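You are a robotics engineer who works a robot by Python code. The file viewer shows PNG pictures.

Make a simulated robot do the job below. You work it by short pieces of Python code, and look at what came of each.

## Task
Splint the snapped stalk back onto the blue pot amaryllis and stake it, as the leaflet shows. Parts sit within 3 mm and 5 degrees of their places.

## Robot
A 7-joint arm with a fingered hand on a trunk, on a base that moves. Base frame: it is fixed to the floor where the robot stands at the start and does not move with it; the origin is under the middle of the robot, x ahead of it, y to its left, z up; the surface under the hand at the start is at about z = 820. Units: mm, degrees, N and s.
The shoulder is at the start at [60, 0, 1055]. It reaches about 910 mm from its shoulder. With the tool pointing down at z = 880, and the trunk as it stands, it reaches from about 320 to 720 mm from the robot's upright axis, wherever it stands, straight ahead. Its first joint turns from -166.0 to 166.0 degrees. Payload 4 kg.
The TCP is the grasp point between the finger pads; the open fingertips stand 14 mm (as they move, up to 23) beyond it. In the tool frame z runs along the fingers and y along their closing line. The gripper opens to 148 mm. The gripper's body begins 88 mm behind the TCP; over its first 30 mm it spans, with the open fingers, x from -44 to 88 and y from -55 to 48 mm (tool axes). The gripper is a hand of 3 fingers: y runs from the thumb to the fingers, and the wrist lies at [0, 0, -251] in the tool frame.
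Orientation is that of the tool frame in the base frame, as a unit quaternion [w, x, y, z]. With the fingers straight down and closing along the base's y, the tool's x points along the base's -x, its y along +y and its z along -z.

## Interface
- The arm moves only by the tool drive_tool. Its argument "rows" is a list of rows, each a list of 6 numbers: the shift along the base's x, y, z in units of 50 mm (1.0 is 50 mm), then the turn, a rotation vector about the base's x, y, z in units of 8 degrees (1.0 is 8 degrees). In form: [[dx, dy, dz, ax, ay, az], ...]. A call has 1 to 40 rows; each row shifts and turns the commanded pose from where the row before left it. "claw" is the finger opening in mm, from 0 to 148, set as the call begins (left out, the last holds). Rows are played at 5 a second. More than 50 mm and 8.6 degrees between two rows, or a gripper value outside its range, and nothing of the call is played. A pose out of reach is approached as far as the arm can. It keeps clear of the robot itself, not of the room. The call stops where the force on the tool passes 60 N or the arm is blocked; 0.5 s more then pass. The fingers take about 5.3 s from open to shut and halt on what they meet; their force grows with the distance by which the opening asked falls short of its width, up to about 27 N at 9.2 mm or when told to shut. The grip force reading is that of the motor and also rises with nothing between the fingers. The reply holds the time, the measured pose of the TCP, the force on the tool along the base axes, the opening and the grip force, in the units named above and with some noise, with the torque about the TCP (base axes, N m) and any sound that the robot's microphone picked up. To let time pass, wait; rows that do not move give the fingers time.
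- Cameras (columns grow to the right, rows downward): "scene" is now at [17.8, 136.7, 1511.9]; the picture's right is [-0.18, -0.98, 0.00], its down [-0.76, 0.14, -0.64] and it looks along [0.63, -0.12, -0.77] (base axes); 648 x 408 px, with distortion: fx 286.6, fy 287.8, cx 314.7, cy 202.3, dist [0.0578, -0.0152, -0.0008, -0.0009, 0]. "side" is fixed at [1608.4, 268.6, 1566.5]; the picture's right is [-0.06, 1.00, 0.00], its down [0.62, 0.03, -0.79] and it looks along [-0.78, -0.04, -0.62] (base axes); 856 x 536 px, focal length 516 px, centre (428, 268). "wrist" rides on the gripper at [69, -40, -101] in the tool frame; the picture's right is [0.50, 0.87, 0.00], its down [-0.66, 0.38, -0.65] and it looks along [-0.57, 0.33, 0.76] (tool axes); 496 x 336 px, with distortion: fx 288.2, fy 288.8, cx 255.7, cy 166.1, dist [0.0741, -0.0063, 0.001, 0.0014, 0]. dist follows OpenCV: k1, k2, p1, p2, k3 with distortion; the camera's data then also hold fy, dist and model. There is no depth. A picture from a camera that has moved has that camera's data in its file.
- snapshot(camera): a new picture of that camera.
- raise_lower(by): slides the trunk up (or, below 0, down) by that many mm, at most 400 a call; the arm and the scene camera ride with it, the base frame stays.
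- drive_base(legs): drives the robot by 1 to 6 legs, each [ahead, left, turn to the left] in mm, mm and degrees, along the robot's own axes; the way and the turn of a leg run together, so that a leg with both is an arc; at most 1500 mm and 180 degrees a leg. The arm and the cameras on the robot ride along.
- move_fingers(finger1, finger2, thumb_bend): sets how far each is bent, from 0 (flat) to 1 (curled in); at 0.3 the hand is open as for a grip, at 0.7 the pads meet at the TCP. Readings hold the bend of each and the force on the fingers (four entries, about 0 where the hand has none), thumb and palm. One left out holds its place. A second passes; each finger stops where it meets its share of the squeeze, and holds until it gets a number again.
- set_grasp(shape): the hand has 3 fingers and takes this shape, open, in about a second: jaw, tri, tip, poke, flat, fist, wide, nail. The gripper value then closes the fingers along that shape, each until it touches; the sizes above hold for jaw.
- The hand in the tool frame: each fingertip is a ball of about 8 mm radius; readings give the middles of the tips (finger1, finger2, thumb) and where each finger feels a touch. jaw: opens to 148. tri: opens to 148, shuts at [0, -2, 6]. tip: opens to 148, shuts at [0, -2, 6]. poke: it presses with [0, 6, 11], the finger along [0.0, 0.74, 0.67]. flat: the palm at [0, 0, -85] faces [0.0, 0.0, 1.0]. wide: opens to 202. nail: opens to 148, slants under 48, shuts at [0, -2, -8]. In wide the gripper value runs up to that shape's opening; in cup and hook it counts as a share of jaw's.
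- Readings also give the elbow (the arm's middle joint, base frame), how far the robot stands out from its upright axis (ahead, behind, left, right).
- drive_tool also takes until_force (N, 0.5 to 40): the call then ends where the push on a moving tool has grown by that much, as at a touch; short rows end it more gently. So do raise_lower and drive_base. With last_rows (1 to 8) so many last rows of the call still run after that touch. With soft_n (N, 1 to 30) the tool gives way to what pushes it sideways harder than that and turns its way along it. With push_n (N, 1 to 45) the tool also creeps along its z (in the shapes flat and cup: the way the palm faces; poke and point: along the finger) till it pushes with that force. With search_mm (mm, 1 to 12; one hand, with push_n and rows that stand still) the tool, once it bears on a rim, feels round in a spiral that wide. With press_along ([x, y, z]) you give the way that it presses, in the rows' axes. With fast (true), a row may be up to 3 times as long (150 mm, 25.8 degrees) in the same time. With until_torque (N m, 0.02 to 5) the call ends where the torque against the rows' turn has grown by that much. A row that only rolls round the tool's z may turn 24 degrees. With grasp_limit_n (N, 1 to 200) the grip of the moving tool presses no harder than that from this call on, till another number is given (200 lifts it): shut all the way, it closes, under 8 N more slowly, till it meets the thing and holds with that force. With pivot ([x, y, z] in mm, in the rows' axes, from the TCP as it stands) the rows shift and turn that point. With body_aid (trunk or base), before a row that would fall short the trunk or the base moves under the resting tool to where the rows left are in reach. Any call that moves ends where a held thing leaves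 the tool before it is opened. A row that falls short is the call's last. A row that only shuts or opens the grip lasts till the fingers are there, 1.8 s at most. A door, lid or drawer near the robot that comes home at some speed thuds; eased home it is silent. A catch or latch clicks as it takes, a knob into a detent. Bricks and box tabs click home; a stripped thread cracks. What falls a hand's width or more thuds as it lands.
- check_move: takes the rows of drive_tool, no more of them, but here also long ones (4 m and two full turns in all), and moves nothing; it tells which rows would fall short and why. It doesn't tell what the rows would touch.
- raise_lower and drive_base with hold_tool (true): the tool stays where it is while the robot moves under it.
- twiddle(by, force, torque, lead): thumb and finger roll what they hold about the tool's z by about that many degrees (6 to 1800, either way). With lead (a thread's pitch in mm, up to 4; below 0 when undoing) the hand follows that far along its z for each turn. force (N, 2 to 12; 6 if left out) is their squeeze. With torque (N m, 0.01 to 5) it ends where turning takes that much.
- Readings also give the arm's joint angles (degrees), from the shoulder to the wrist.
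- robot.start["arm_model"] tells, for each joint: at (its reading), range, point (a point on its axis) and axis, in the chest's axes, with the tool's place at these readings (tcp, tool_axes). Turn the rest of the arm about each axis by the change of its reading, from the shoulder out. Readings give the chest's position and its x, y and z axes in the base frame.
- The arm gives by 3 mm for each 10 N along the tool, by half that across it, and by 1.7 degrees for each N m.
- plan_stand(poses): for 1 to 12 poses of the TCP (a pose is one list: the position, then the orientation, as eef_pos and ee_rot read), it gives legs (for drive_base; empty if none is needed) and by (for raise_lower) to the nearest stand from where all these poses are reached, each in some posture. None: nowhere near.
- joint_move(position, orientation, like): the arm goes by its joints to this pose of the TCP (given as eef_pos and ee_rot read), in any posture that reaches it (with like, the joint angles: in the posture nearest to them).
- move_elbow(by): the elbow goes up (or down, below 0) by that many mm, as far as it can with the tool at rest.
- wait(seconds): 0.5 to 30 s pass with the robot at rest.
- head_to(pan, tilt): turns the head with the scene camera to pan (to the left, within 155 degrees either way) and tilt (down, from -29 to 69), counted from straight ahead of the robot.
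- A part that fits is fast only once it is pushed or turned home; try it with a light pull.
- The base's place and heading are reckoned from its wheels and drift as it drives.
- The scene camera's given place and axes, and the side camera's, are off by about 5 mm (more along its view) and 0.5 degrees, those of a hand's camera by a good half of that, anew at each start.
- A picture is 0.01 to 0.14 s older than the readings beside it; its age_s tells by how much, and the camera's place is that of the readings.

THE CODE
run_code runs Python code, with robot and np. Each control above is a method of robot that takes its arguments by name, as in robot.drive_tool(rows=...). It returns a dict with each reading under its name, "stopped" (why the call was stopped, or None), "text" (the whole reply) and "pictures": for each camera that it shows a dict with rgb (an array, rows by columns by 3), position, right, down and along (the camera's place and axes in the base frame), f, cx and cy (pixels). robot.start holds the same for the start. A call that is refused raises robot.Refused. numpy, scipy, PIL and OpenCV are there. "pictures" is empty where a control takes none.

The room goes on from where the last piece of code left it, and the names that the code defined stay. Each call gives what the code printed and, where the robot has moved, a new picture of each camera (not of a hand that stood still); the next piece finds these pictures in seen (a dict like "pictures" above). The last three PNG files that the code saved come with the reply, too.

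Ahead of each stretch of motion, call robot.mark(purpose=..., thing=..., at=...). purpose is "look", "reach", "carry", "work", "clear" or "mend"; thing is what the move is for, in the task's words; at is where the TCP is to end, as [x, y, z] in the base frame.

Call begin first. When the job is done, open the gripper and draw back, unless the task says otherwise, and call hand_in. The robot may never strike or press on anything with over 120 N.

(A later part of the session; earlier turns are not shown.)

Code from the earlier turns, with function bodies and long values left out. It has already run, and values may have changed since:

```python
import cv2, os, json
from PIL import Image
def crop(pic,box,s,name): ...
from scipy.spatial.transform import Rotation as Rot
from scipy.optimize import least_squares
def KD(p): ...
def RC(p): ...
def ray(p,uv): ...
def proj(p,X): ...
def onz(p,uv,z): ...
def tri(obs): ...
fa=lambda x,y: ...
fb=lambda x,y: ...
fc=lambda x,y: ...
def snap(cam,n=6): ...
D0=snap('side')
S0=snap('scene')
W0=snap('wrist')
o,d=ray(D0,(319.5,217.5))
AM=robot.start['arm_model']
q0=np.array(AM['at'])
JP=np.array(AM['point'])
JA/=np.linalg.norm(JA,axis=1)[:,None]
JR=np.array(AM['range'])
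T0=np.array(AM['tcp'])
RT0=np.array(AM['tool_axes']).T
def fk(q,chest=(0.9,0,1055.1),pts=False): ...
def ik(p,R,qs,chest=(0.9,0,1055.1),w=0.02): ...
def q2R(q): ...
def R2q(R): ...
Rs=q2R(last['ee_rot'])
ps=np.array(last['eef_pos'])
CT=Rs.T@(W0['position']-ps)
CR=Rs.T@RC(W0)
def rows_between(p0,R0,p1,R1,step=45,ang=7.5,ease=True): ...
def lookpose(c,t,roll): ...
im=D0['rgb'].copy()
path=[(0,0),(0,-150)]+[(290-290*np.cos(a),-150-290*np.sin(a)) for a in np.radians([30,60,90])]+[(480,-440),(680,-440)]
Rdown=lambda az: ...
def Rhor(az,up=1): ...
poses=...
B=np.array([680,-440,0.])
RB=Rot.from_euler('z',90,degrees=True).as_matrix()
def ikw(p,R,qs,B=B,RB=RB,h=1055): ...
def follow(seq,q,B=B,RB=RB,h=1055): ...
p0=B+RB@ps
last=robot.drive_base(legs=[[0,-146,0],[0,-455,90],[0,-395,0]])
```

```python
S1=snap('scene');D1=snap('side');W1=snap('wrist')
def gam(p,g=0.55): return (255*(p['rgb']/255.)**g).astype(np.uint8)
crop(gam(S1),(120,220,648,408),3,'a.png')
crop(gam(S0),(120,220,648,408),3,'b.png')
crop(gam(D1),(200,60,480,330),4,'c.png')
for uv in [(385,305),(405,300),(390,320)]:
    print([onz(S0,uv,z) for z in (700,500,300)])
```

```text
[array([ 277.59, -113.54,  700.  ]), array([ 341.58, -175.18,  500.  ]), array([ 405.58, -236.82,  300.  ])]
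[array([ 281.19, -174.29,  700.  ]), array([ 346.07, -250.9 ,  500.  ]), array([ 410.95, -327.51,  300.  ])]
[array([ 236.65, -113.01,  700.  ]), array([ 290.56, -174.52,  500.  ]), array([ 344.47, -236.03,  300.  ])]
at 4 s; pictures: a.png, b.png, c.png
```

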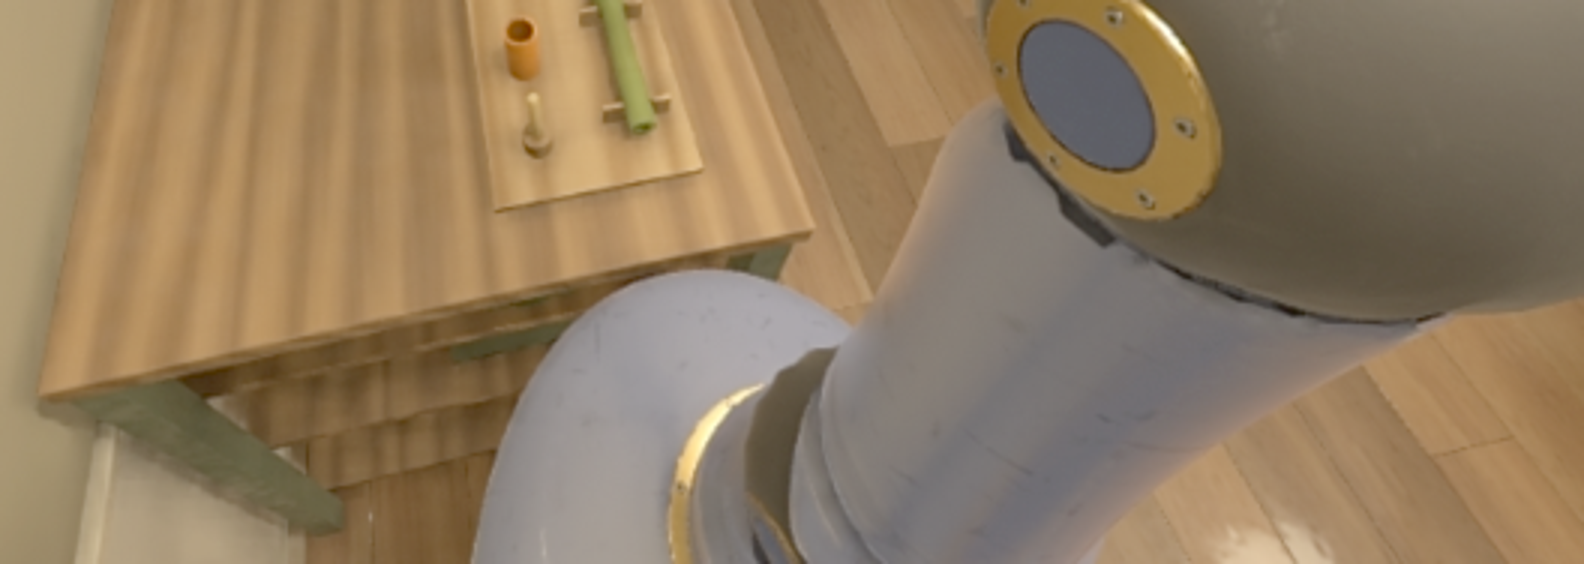

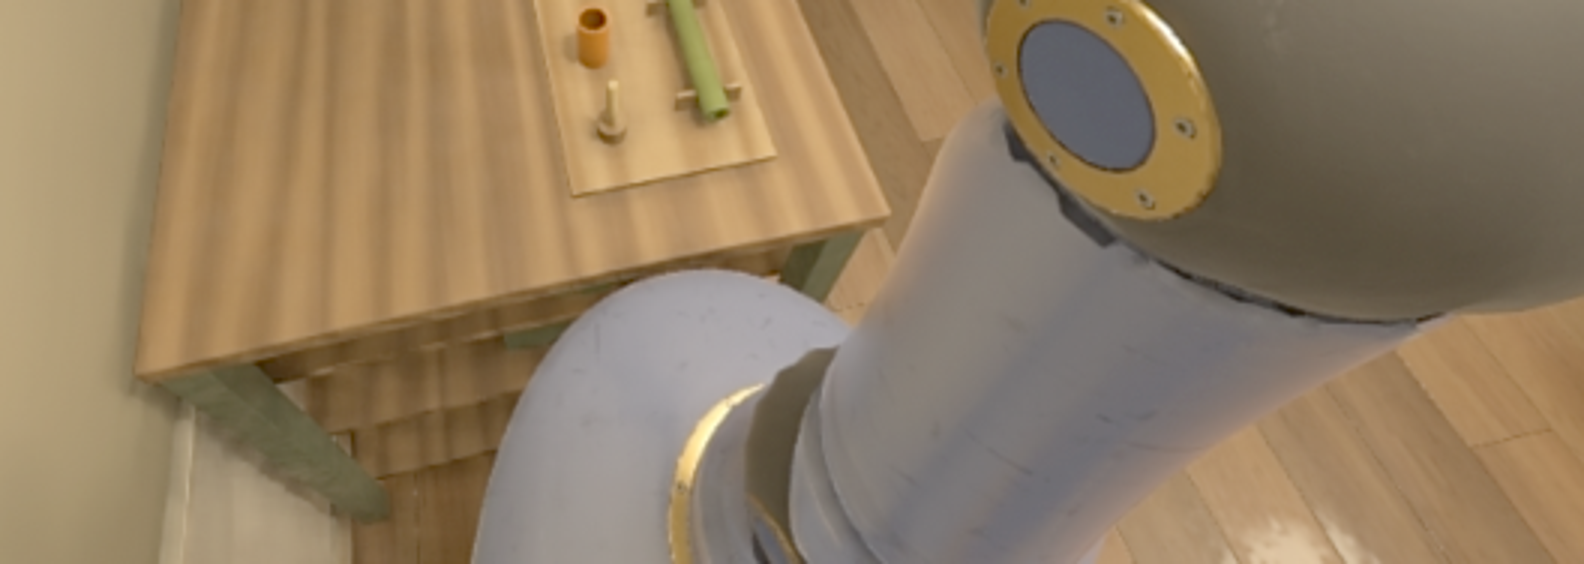

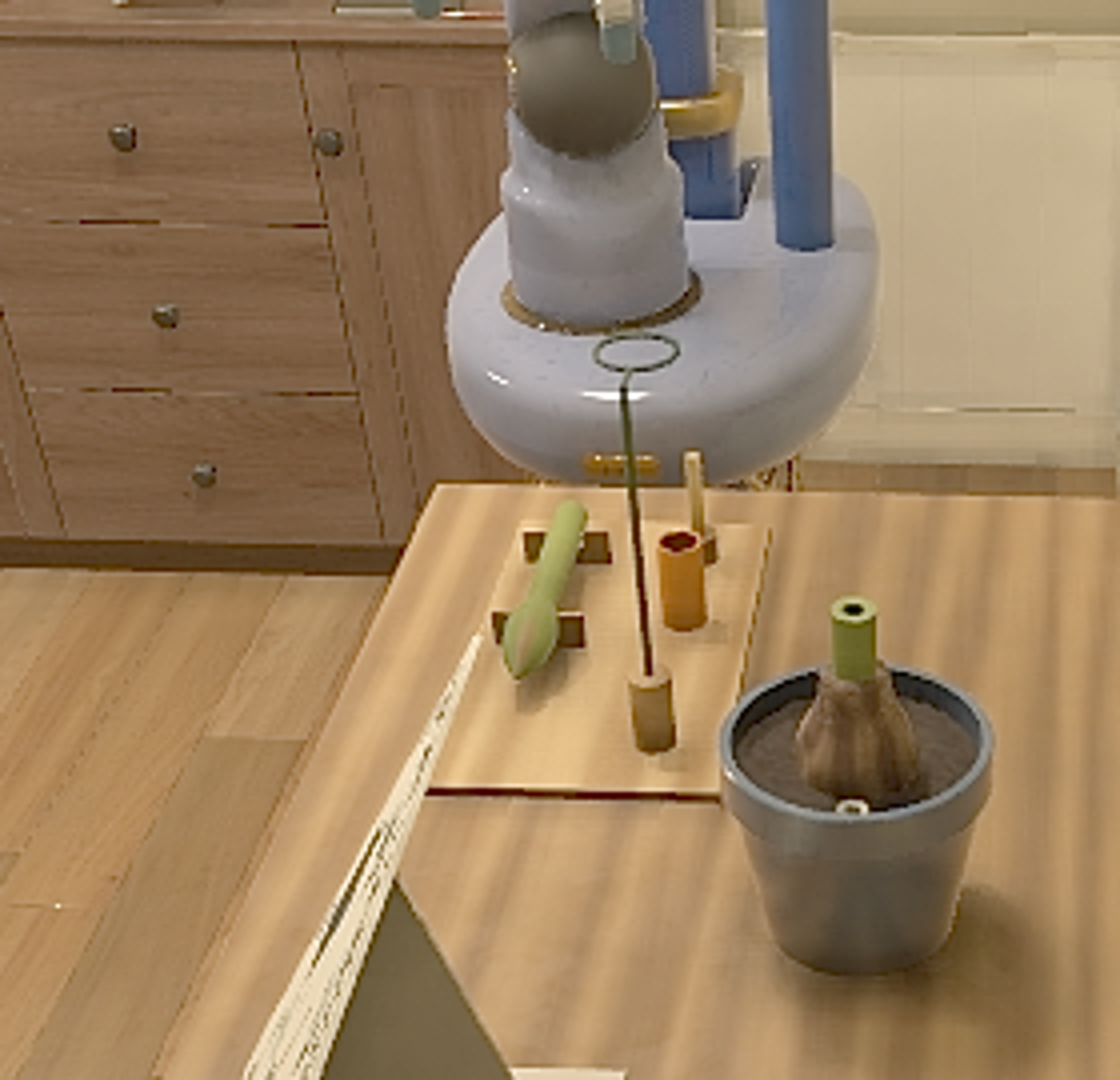

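```python
robot.mark(purpose="reach",thing="amaryllis, its parts and the leaflet, from the table's long side",at=[612,-60,1211])
last=robot.drive_base(legs=[[-80,-85,0],[0,-542,90],[44,-414,0]])
print(last['text'])
```

```text
clock: 11.6
eef_pos: [616.8, -78.3, 1211.9]
ee_rot: [0.001, -0.699, 0.715, 0.001]
contact_force: [-0.5, 0.2, -0.5]
ft_torque: [-0.01, -0.02, 0.01]
grip_width: 147.8
grip_force: 0.0
shape: jaw
bend: [0.3, 0.3, 0.3]
finger forces: [0.1, 0.1, 0.0, 0.1, 0.0, 0.1]
fingertips: [[71.8, 40.6, 6.0], [-70.8, 40.9, 5.6], [-0.6, -81.9, 6.0]]
joint angles: [-18.9, -3.1, -6.7, 87.2, -0.3, 95.7, -78.0]
elbow: [678.7, -388.9, 1396.3]
trunk travel left (down, up): [-490.0, 100.0]
robot x, y, heading: [678.7, -470.8, 88.5]
stands out: [473.0, 332.0, 325.0, 305.0]
chest position: [676.9, -469.7, 1055.1]
chest axes: [[0.0248, 0.9997, 0.0001], [-0.9997, 0.0248, -0.0005], [-0.0005, -0.0001, 1.0]]
head pan, tilt: [-10.5, 50.2]
stops so far: 1
cut short: leg 2
at 12 s; pictures: scene, wrist, side
```

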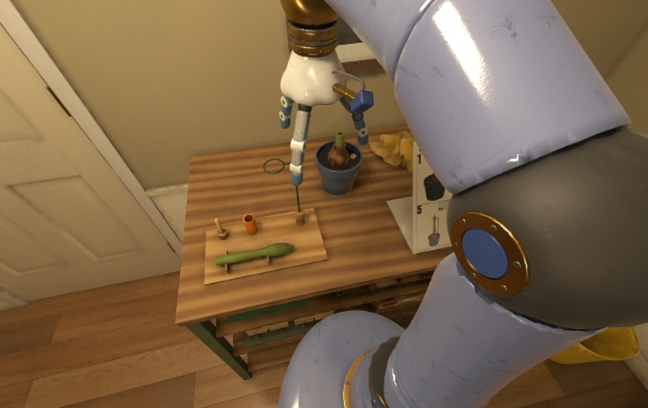

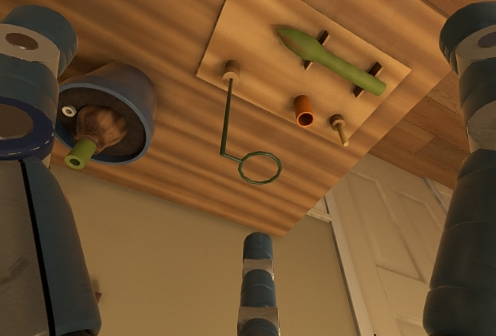

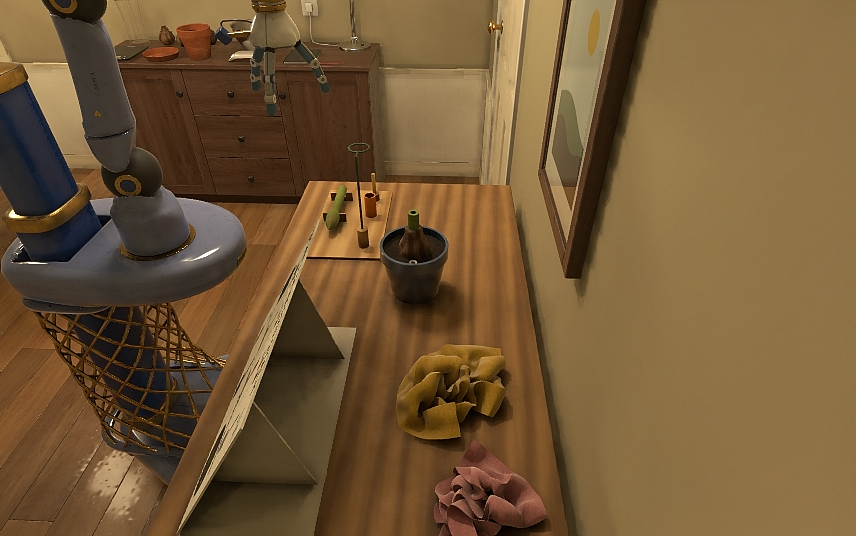

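```python
def state(): return np.array(last['eef_pos'],float),q2R(last['ee_rot'])
S2=snap('scene');D2=snap('side');W2=snap('wrist')
for p in(S2,D2,W2): p['tcp'],p['R']=state()
def chest():
    return np.array(last['chest position']),np.array(last['chest axes']).T
def ikw(p,R,qs,dh=0):
    c,A=chest(); return ik(A.T@(np.array(p)-c),A.T@R,qs,chest=(0,0,dh))
def follow(seq,q=None,dh=0):
    q=np.array(last['joint angles']) if q is None else q
    for (p0,R0),(p1,R1) in zip(seq[:-1],seq[1:]):
        rv=Rot.from_matrix(R1@R0.T).as_rotvec();em=0
        for t in np.linspace(0,1,13)[1:]:
            q,e=ikw(np.array(p0)*(1-t)+np.array(p1)*t,Rot.from_rotvec(rv*t).as_matrix()@R0,q,dh);em=max(em,e)
        print(np.round(p1),R1[:,2],q.round(),round(em,1))
    return q
CT=np.array([69,-40,-101.])
def wcam(p,R):
    c=dict(W0);Rc=R@CR;c.update(position=np.array(p)+R@CT,right=Rc[:,0],down=Rc[:,1],along=Rc[:,2]);return c
LF=np.array([[870,-108,820],[1283,-104,820],[1286,49,1083],[870,41,1085]])
pc,Rc=state()
for c in [(930,-300,1210),(960,-310,1200)]:
  for roll in (160,170,180,190):
    p,R=lookpose(c,(1075,0,1030),roll)
    print(c,roll,p,R[:,2],round(np.degrees(Rot.from_matrix(R@Rc.T).magnitude())),proj(wcam(p,R),LF).round().tolist())
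    follow([(pc,Rc),(p,R)])
crop(S2,(190,110,470,300),5,'a.png')
crop(W2,(40,0,440,220),4,'b.png')
```

```text
(930, -300, 1210) 160 [ 979.82 -201.26 1144.2 ] [ 0.36  0.24 -0.9 ] 49 [[474.0, -39.0], [160.0, 8.0], [135.0, 195.0], [433.0, 255.0]]
[ 980. -201. 1144.] [ 0.36  0.24 -0.9 ] [  3. -24. -35. 117. -24.  59. -79.] 0.0
(930, -300, 1210) 170 [ 978.91 -200.95 1143.98] [ 0.26  0.27 -0.93] 53 [[435.0, -73.0], [134.0, 27.0], [141.0, 216.0], [446.0, 223.0]]
[ 979. -201. 1144.] [ 0.26  0.27 -0.93] [  3. -22. -40. 114. -15.  61. -81.] 0.0
(930, -300, 1210) 180 [ 978.01 -200.55 1143.91] [ 0.16  0.32 -0.93] 58 [[390.0, -101.0], [111.0, 50.0], [152.0, 235.0], [453.0, 189.0]]
[ 978. -201. 1144.] [ 0.16  0.32 -0.93] [  3. -19. -45. 111.  -6.  64. -83.] 0.0
(930, -300, 1210) 190 [ 977.14 -200.08 1144.  ] [ 0.06  0.37 -0.93] 64 [[342.0, -120.0], [93.0, 77.0], [165.0, 252.0], [453.0, 155.0]]
[ 977. -200. 1144.] [ 0.06  0.37 -0.93] [  3. -17. -51. 109.   4.  67. -85.] 0.0
(960, -310, 1200) 160 [1000.69 -205.74 1136.46] [ 0.35  0.29 -0.89] 45 [[487.0, -26.0], [156.0, -11.0], [124.0, 188.0], [427.0, 263.0]]
[1001. -206. 1136.] [ 0.35  0.29 -0.89] [  1. -24. -42. 117. -22.  55. -90.] 0.0
(960, -310, 1200) 170 [ 999.75 -205.51 1136.25] [ 0.24  0.32 -0.92] 48 [[450.0, -63.0], [127.0, 9.0], [130.0, 211.0], [441.0, 231.0]]
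[1000. -206. 1136.] [ 0.24  0.32 -0.92] [  0. -21. -48. 113. -12.  59. -92.] 0.0
(960, -310, 1200) 180 [ 998.82 -205.2  1136.18] [ 0.13  0.35 -0.93] 53 [[407.0, -94.0], [102.0, 34.0], [139.0, 232.0], [450.0, 198.0]]
[ 999. -205. 1136.] [ 0.13  0.35 -0.93] [ -0. -17. -54. 109.  -1.  63. -95.] 0.0
(960, -310, 1200) 190 [ 997.91 -204.82 1136.26] [ 0.03  0.39 -0.92] 60 [[360.0, -116.0], [81.0, 63.0], [152.0, 251.0], [452.0, 164.0]]
[ 998. -205. 1136.] [ 0.03  0.39 -0.92] [ -0. -12. -60. 106.  10.  68. -98.] 0.0
at 12 s; pictures: a.png, b.png
```

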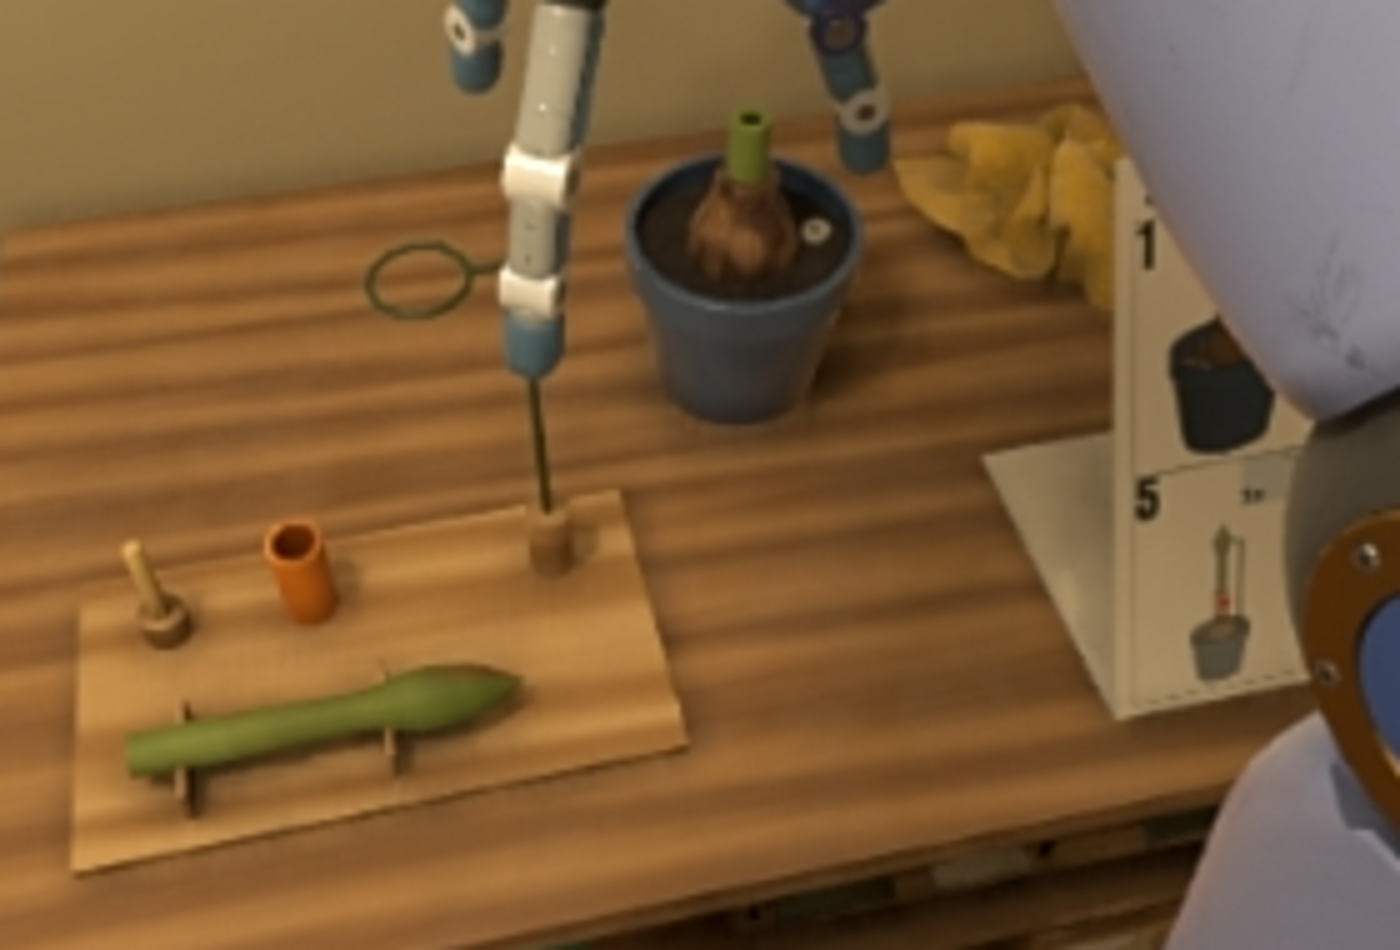

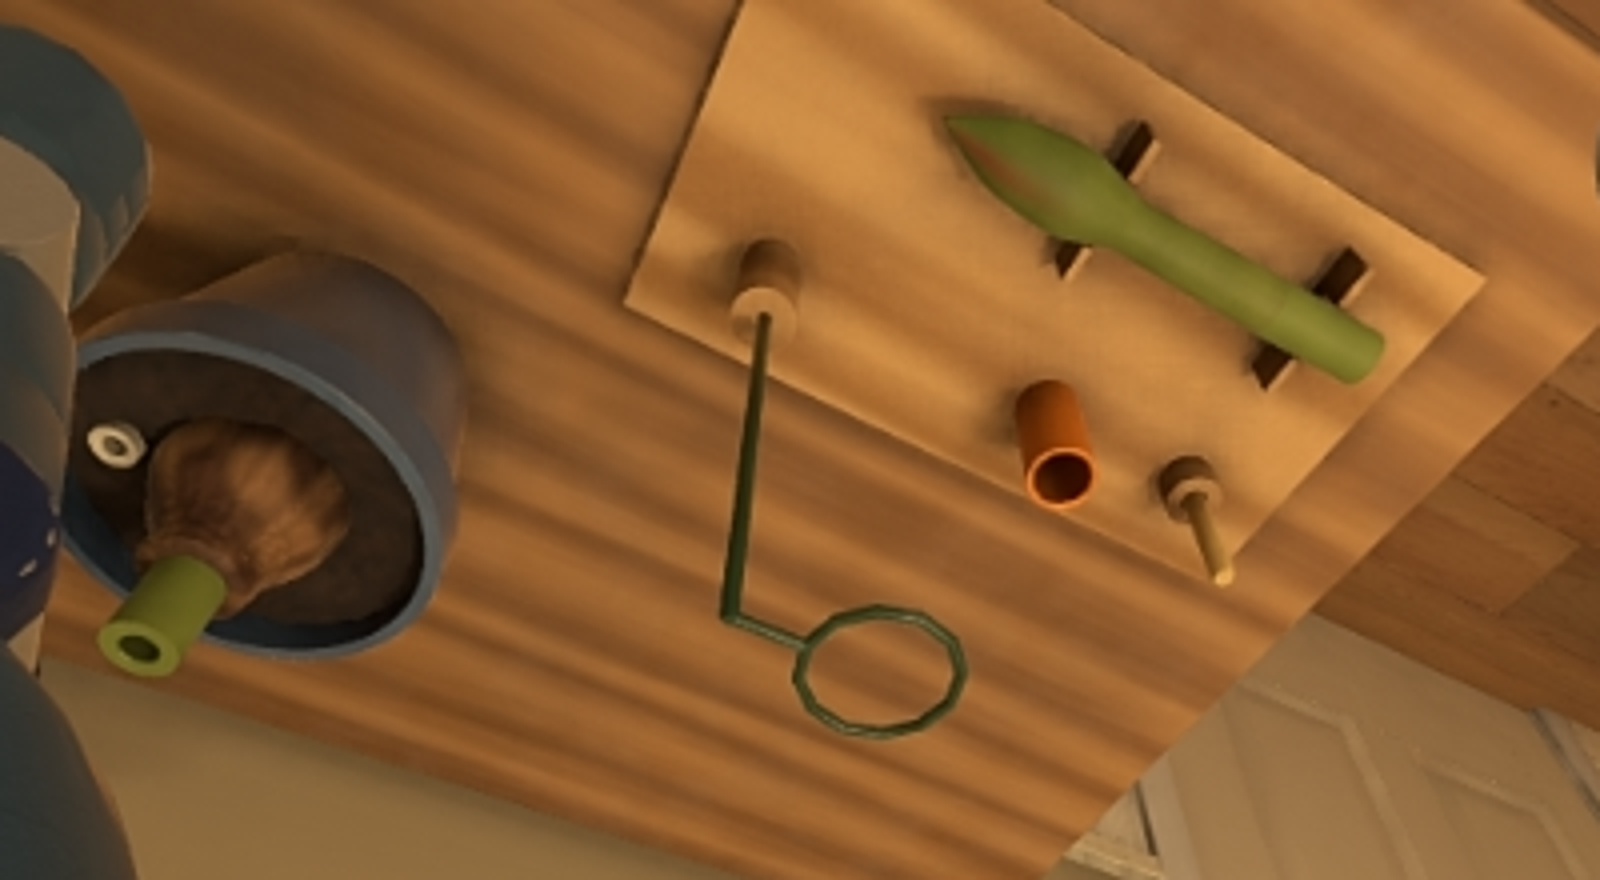

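```python
def go(rows,**k):
    global last
    last=robot.drive_tool(rows=[[float(a) for a in r] for r in rows],**k)
    t=last['text'].split('\n')
    print(' | '.join(l for l in t if not l.startswith(('chest','head','stands','robot x','shape','trunk'))))
    return last
def snaps(n=6,cams=('scene','side','wrist')):
    out=[snap(c,n) for c in cams]
    for p in out: p['tcp'],p['R']=state();p['tips']=np.array(last['fingertips'])
    return out
p,R=lookpose((1010,-325,1190),(1065,-10,985),175)
print(p,proj(wcam(p,R),LF).round().tolist());follow([(pc,Rc),(p,R)])
rows=rows_between(pc,Rc,p,R,step=40)
ck=robot.check_move(rows=[[float(a) for a in r] for r in rows]);print(ck['text'])
```

```text
[1028.52 -221.45 1115.86] [[417.0, 5.0], [105.0, 34.0], [98.0, 250.0], [424.0, 263.0]]
[1029. -221. 1116.] [ 0.11  0.27 -0.96] [  -1.   -6.  -65.  106.    7.   65. -121.] 0.0
every row is in reach
fingertips at the last pose, as now bent (base frame): [[956.0, -250.0, 1093.0], [1039.0, -142.0, 1133.0], [1097.0, -268.0, 1103.0]]
at 12 s; pictures: scene, wrist, side
```

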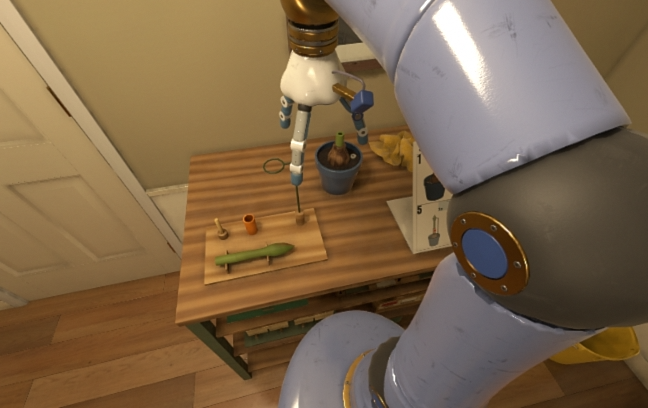

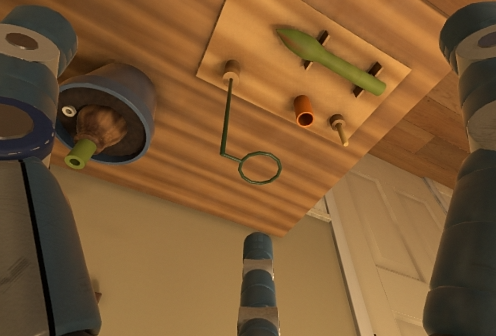

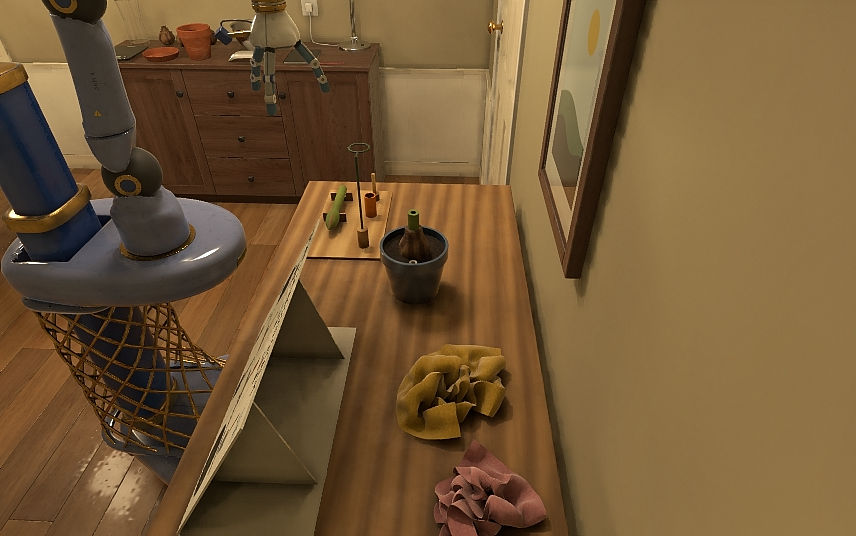

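```python
robot.mark(purpose="look",thing="leaflet",at=[float(a) for a in p])
go(rows)
S3,D3,W3=snaps(10)
im=Image.fromarray(W3['rgb'][::-1,::-1]).crop((50,50,420,336));im.resize((im.width*4,im.height*4),Image.LANCZOS).save('a.png')
```

```text
clock: 14.5 | eef_pos: [1027.5, -225.5, 1115.4] | ee_rot: [0.107, -0.445, 0.884, 0.099] | contact_force: [0.2, 0.6, -0.1] | ft_torque: [-0.03, -0.02, 0.0] | grip_width: 147.8 | grip_force: 0.1 | bend: [0.3, 0.3, 0.3] | finger forces: [0.1, 0.0, 0.1, 0.0, 0.0, 0.0] | fingertips: [[71.8, 40.6, 6.0], [-70.8, 40.9, 5.6], [-0.6, -81.9, 6.0]] | joint angles: [-1.9, -6.6, -65.2, 105.4, 6.2, 65.5, -120.7] | elbow: [712.6, -433.7, 1390.3] | joints allow a turn about the tool's z of: [290.0, -110.0] | stops so far: 1
at 15 s; pictures: scene, wrist, side, a.png
```

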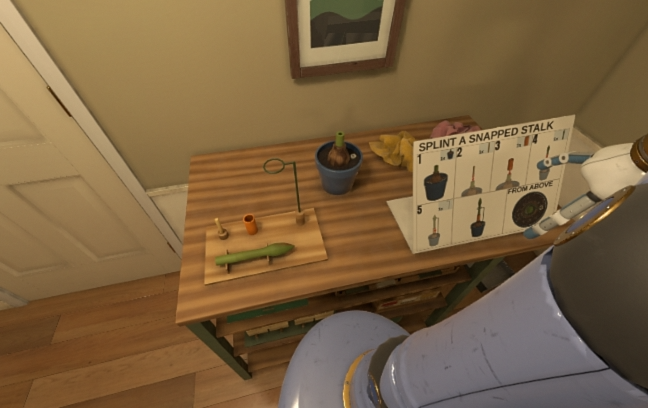

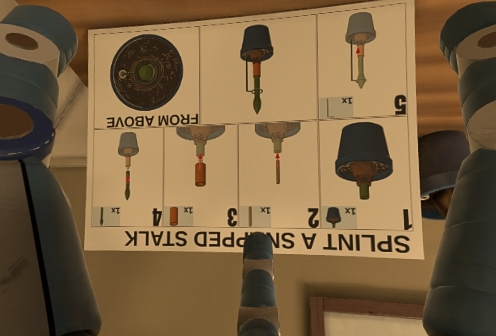

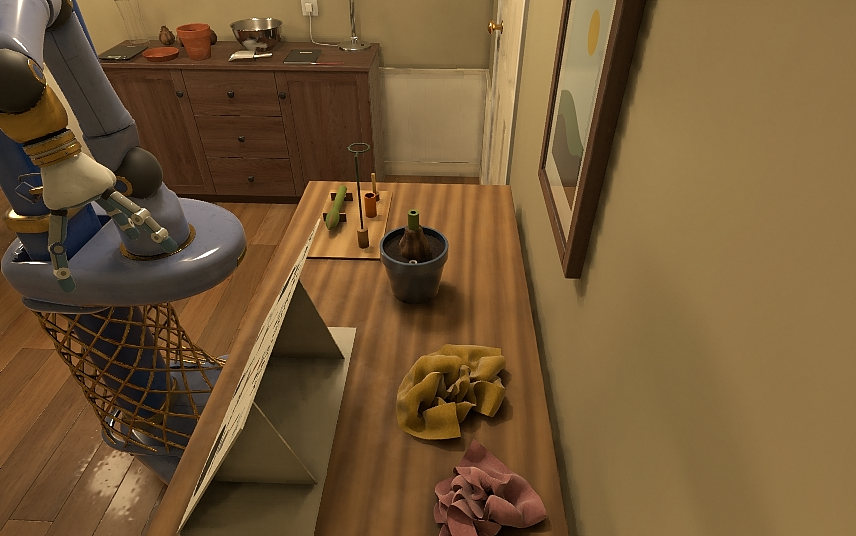

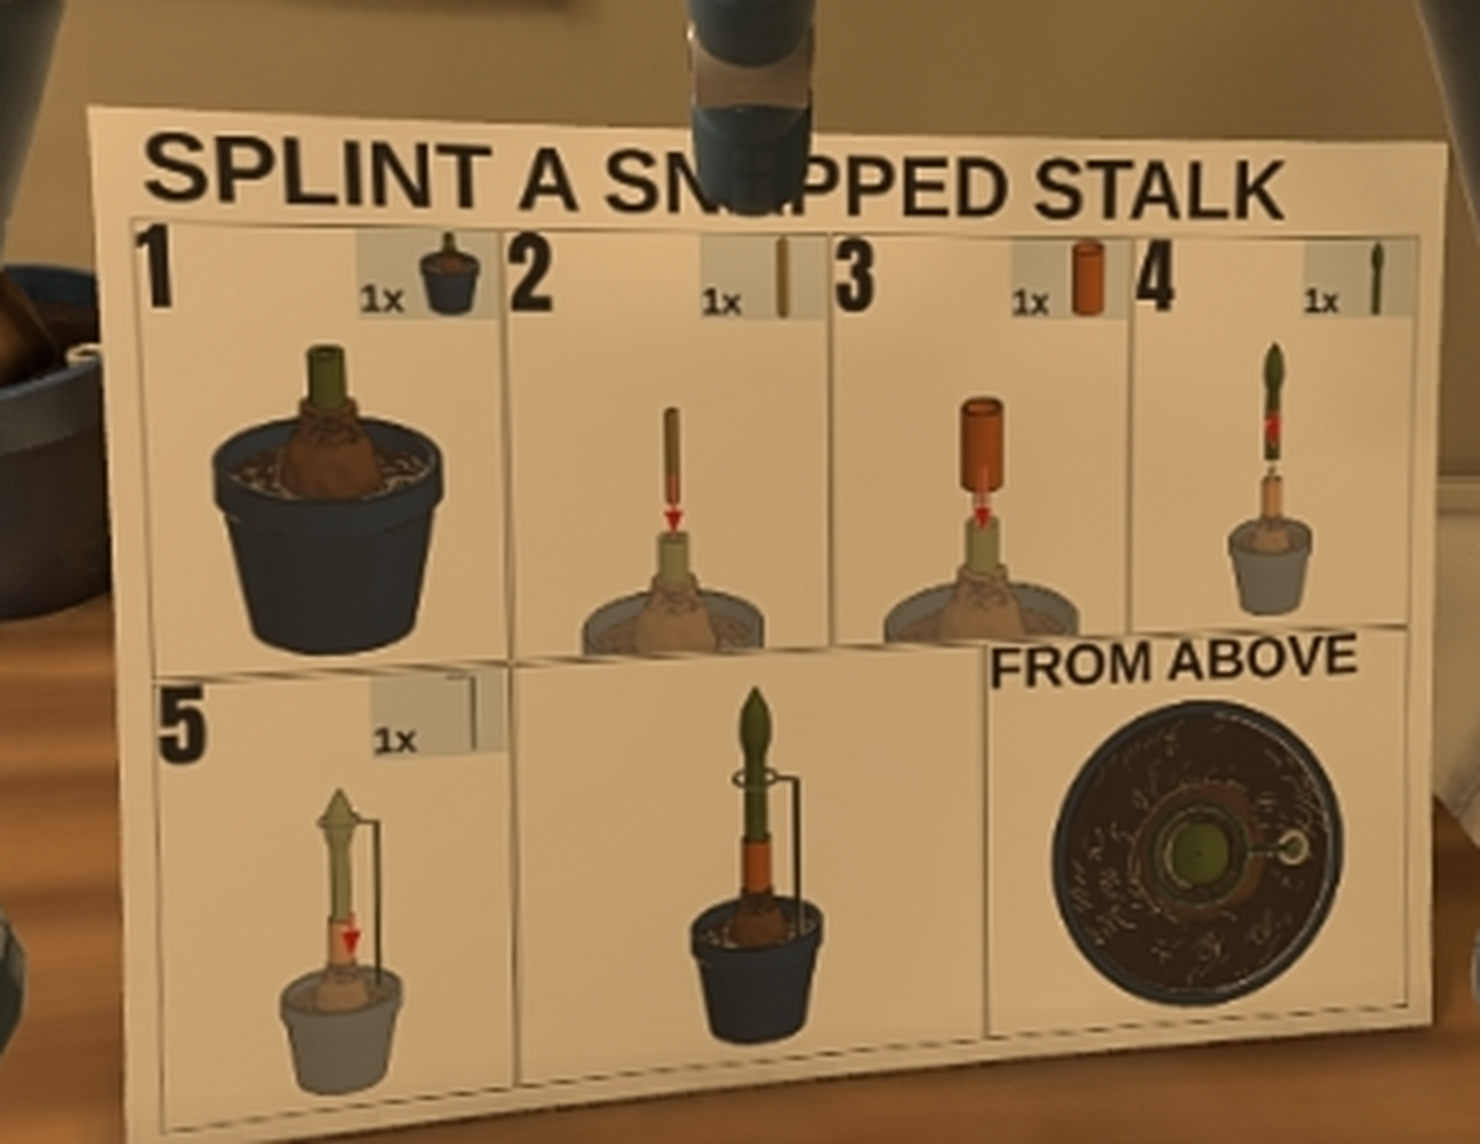

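```python
F=W3['rgb'][::-1,::-1]
crop(F,(175,100,410,220),7,'a.png')
crop(F,(85,205,410,336),5,'b.png')
crop(S3,(200,120,380,290),8,'c.png')
```

```text
at 15 s; pictures: a.png, b.png, c.png
```

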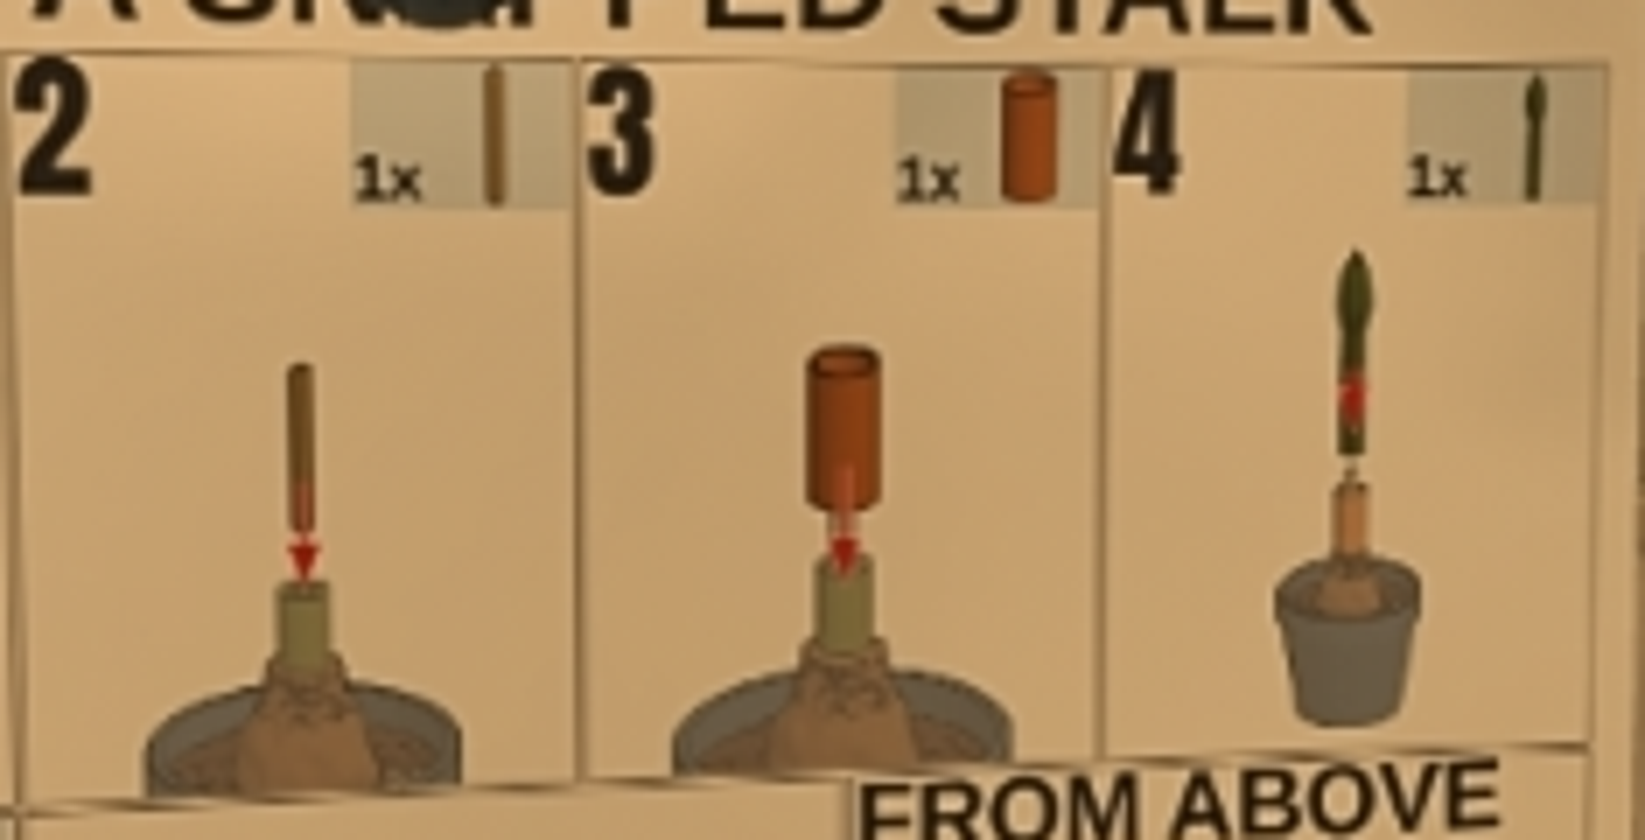

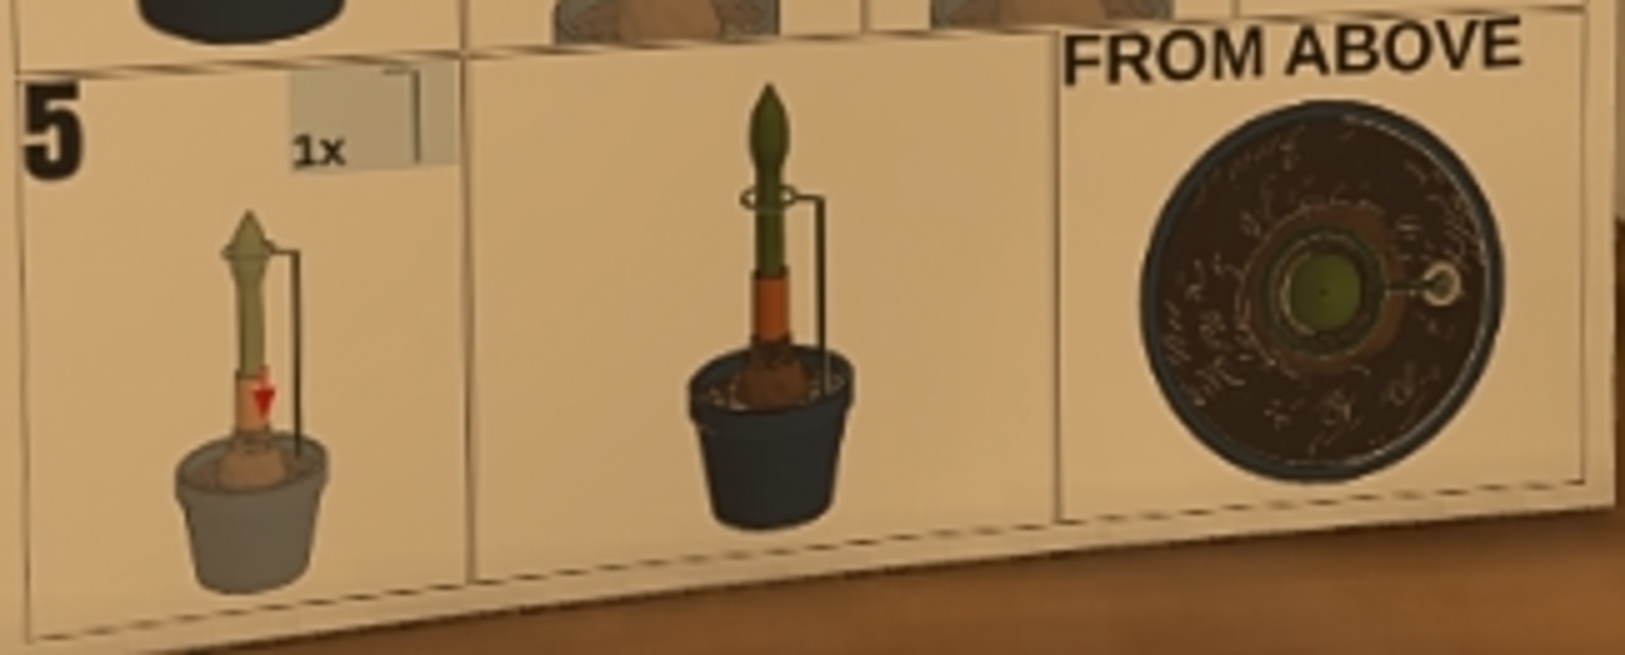

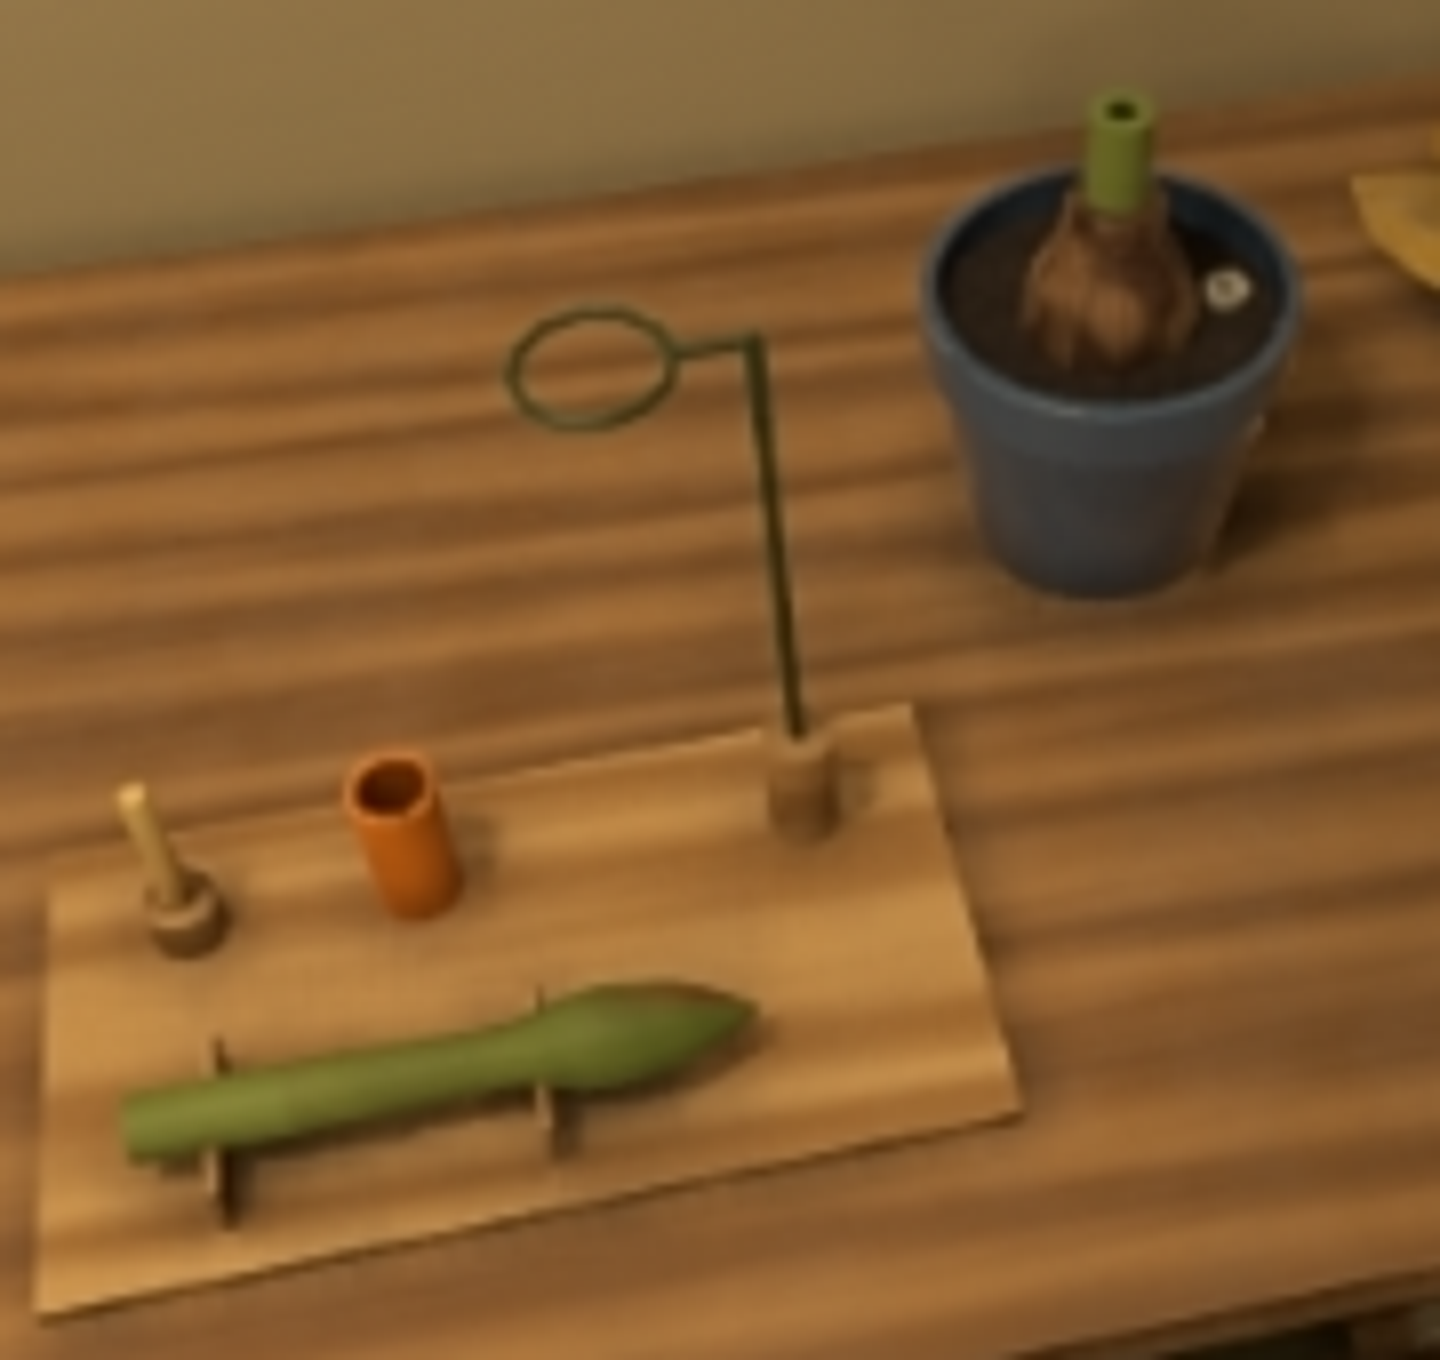

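```python
from PIL import ImageDraw
print(last['text']);print(S2['position'],S3['position'],S2['along'],S3['along'])
g=lambda a:cv2.cvtColor(a['rgb'][200:300,180:340],cv2.COLOR_RGB2GRAY).astype(np.float32)
print(cv2.phaseCorrelate(g(S2),g(S3)))
L={'stump':[733,191,1018],'socket':[780,191,928],'sleeve':[447,51,887],'pin':[370,50,908],'pinbase':[370,50,846],'stakebase':[587,53,874],'staketop':[584,53,1062],'ring':[536,51,1061],'budtip':[558,-38,851]}
def mosaic(items,name,h=14,s=7,cols=9,g=0.8):
    W=(2*h)*s;n=len(items);rows_=(n+cols-1)//cols
    M=Image.new('RGB',(W*min(cols,n),W*rows_));org=[]
    for i,(pic,uv,lab) in enumerate(items):
        x0,y0=int(round(uv[0]))-h,int(round(uv[1]))-h
        im=Image.fromarray(gam(pic,g)).crop((x0,y0,x0+2*h,y0+2*h)).resize((W,W),Image.BICUBIC)
        d=ImageDraw.Draw(im);cx,cy=(uv[0]-x0+.5)*s,(uv[1]-y0+.5)*s
        d.ellipse((cx-1.5,cy-1.5,cx+1.5,cy+1.5),fill=(0,255,255));d.text((2,2),lab,fill=(255,255,255))
        M.paste(im,((i%cols)*W,(i//cols)*W));org.append((x0-(i%cols)*W/s-.5,y0-(i//cols)*W/s-.5))
    M.save(name);return org
V={'S0':S0,'W0':W0,'W1':W1,'D':D3,'S3':S3,'W2':W2}
items=[(v,proj(v,X),vn+' '+k) for vn,v in V.items() for k,X in L.items()]
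orgA=mosaic(items[:27],'a.png',h=14,s=7);orgB=mosaic(items[27:],'b.png',h=14,s=7)
```

```text
clock: 14.5
eef_pos: [1027.5, -225.5, 1115.4]
ee_rot: [0.107, -0.445, 0.884, 0.099]
contact_force: [0.2, 0.6, -0.1]
ft_torque: [-0.03, -0.02, 0.0]
grip_width: 147.8
grip_force: 0.1
shape: jaw
bend: [0.3, 0.3, 0.3]
finger forces: [0.1, 0.0, 0.1, 0.0, 0.0, 0.0]
fingertips: [[71.8, 40.6, 6.0], [-70.8, 40.9, 5.6], [-0.6, -81.9, 6.0]]
joint angles: [-1.9, -6.6, -65.2, 105.4, 6.2, 65.5, -120.7]
elbow: [712.6, -433.7, 1390.3]
joints allow a turn about the tool's z of: [290.0, -110.0]
trunk travel left (down, up): [-490.0, 100.0]
robot x, y, heading: [678.3, -470.9, 88.5]
stands out: [346.0, 332.0, 324.0, 425.0]
chest position: [677.0, -469.7, 1055.1]
chest axes: [[0.0249, 0.9997, 0.0001], [-0.9997, 0.0249, 0.0], [0.0, -0.0001, 1.0]]
head pan, tilt: [-10.5, 50.2]
stops so far: 1
[ 540.8 -449.1 1511.8] [ 541.2 -449.2 1511.9] [ 0.13  0.63 -0.77] [ 0.13  0.63 -0.77]
((0.1289377307277988, -0.06953914671355221), 0.9861426492929458)
at 15 s; pictures: a.png, b.png
```

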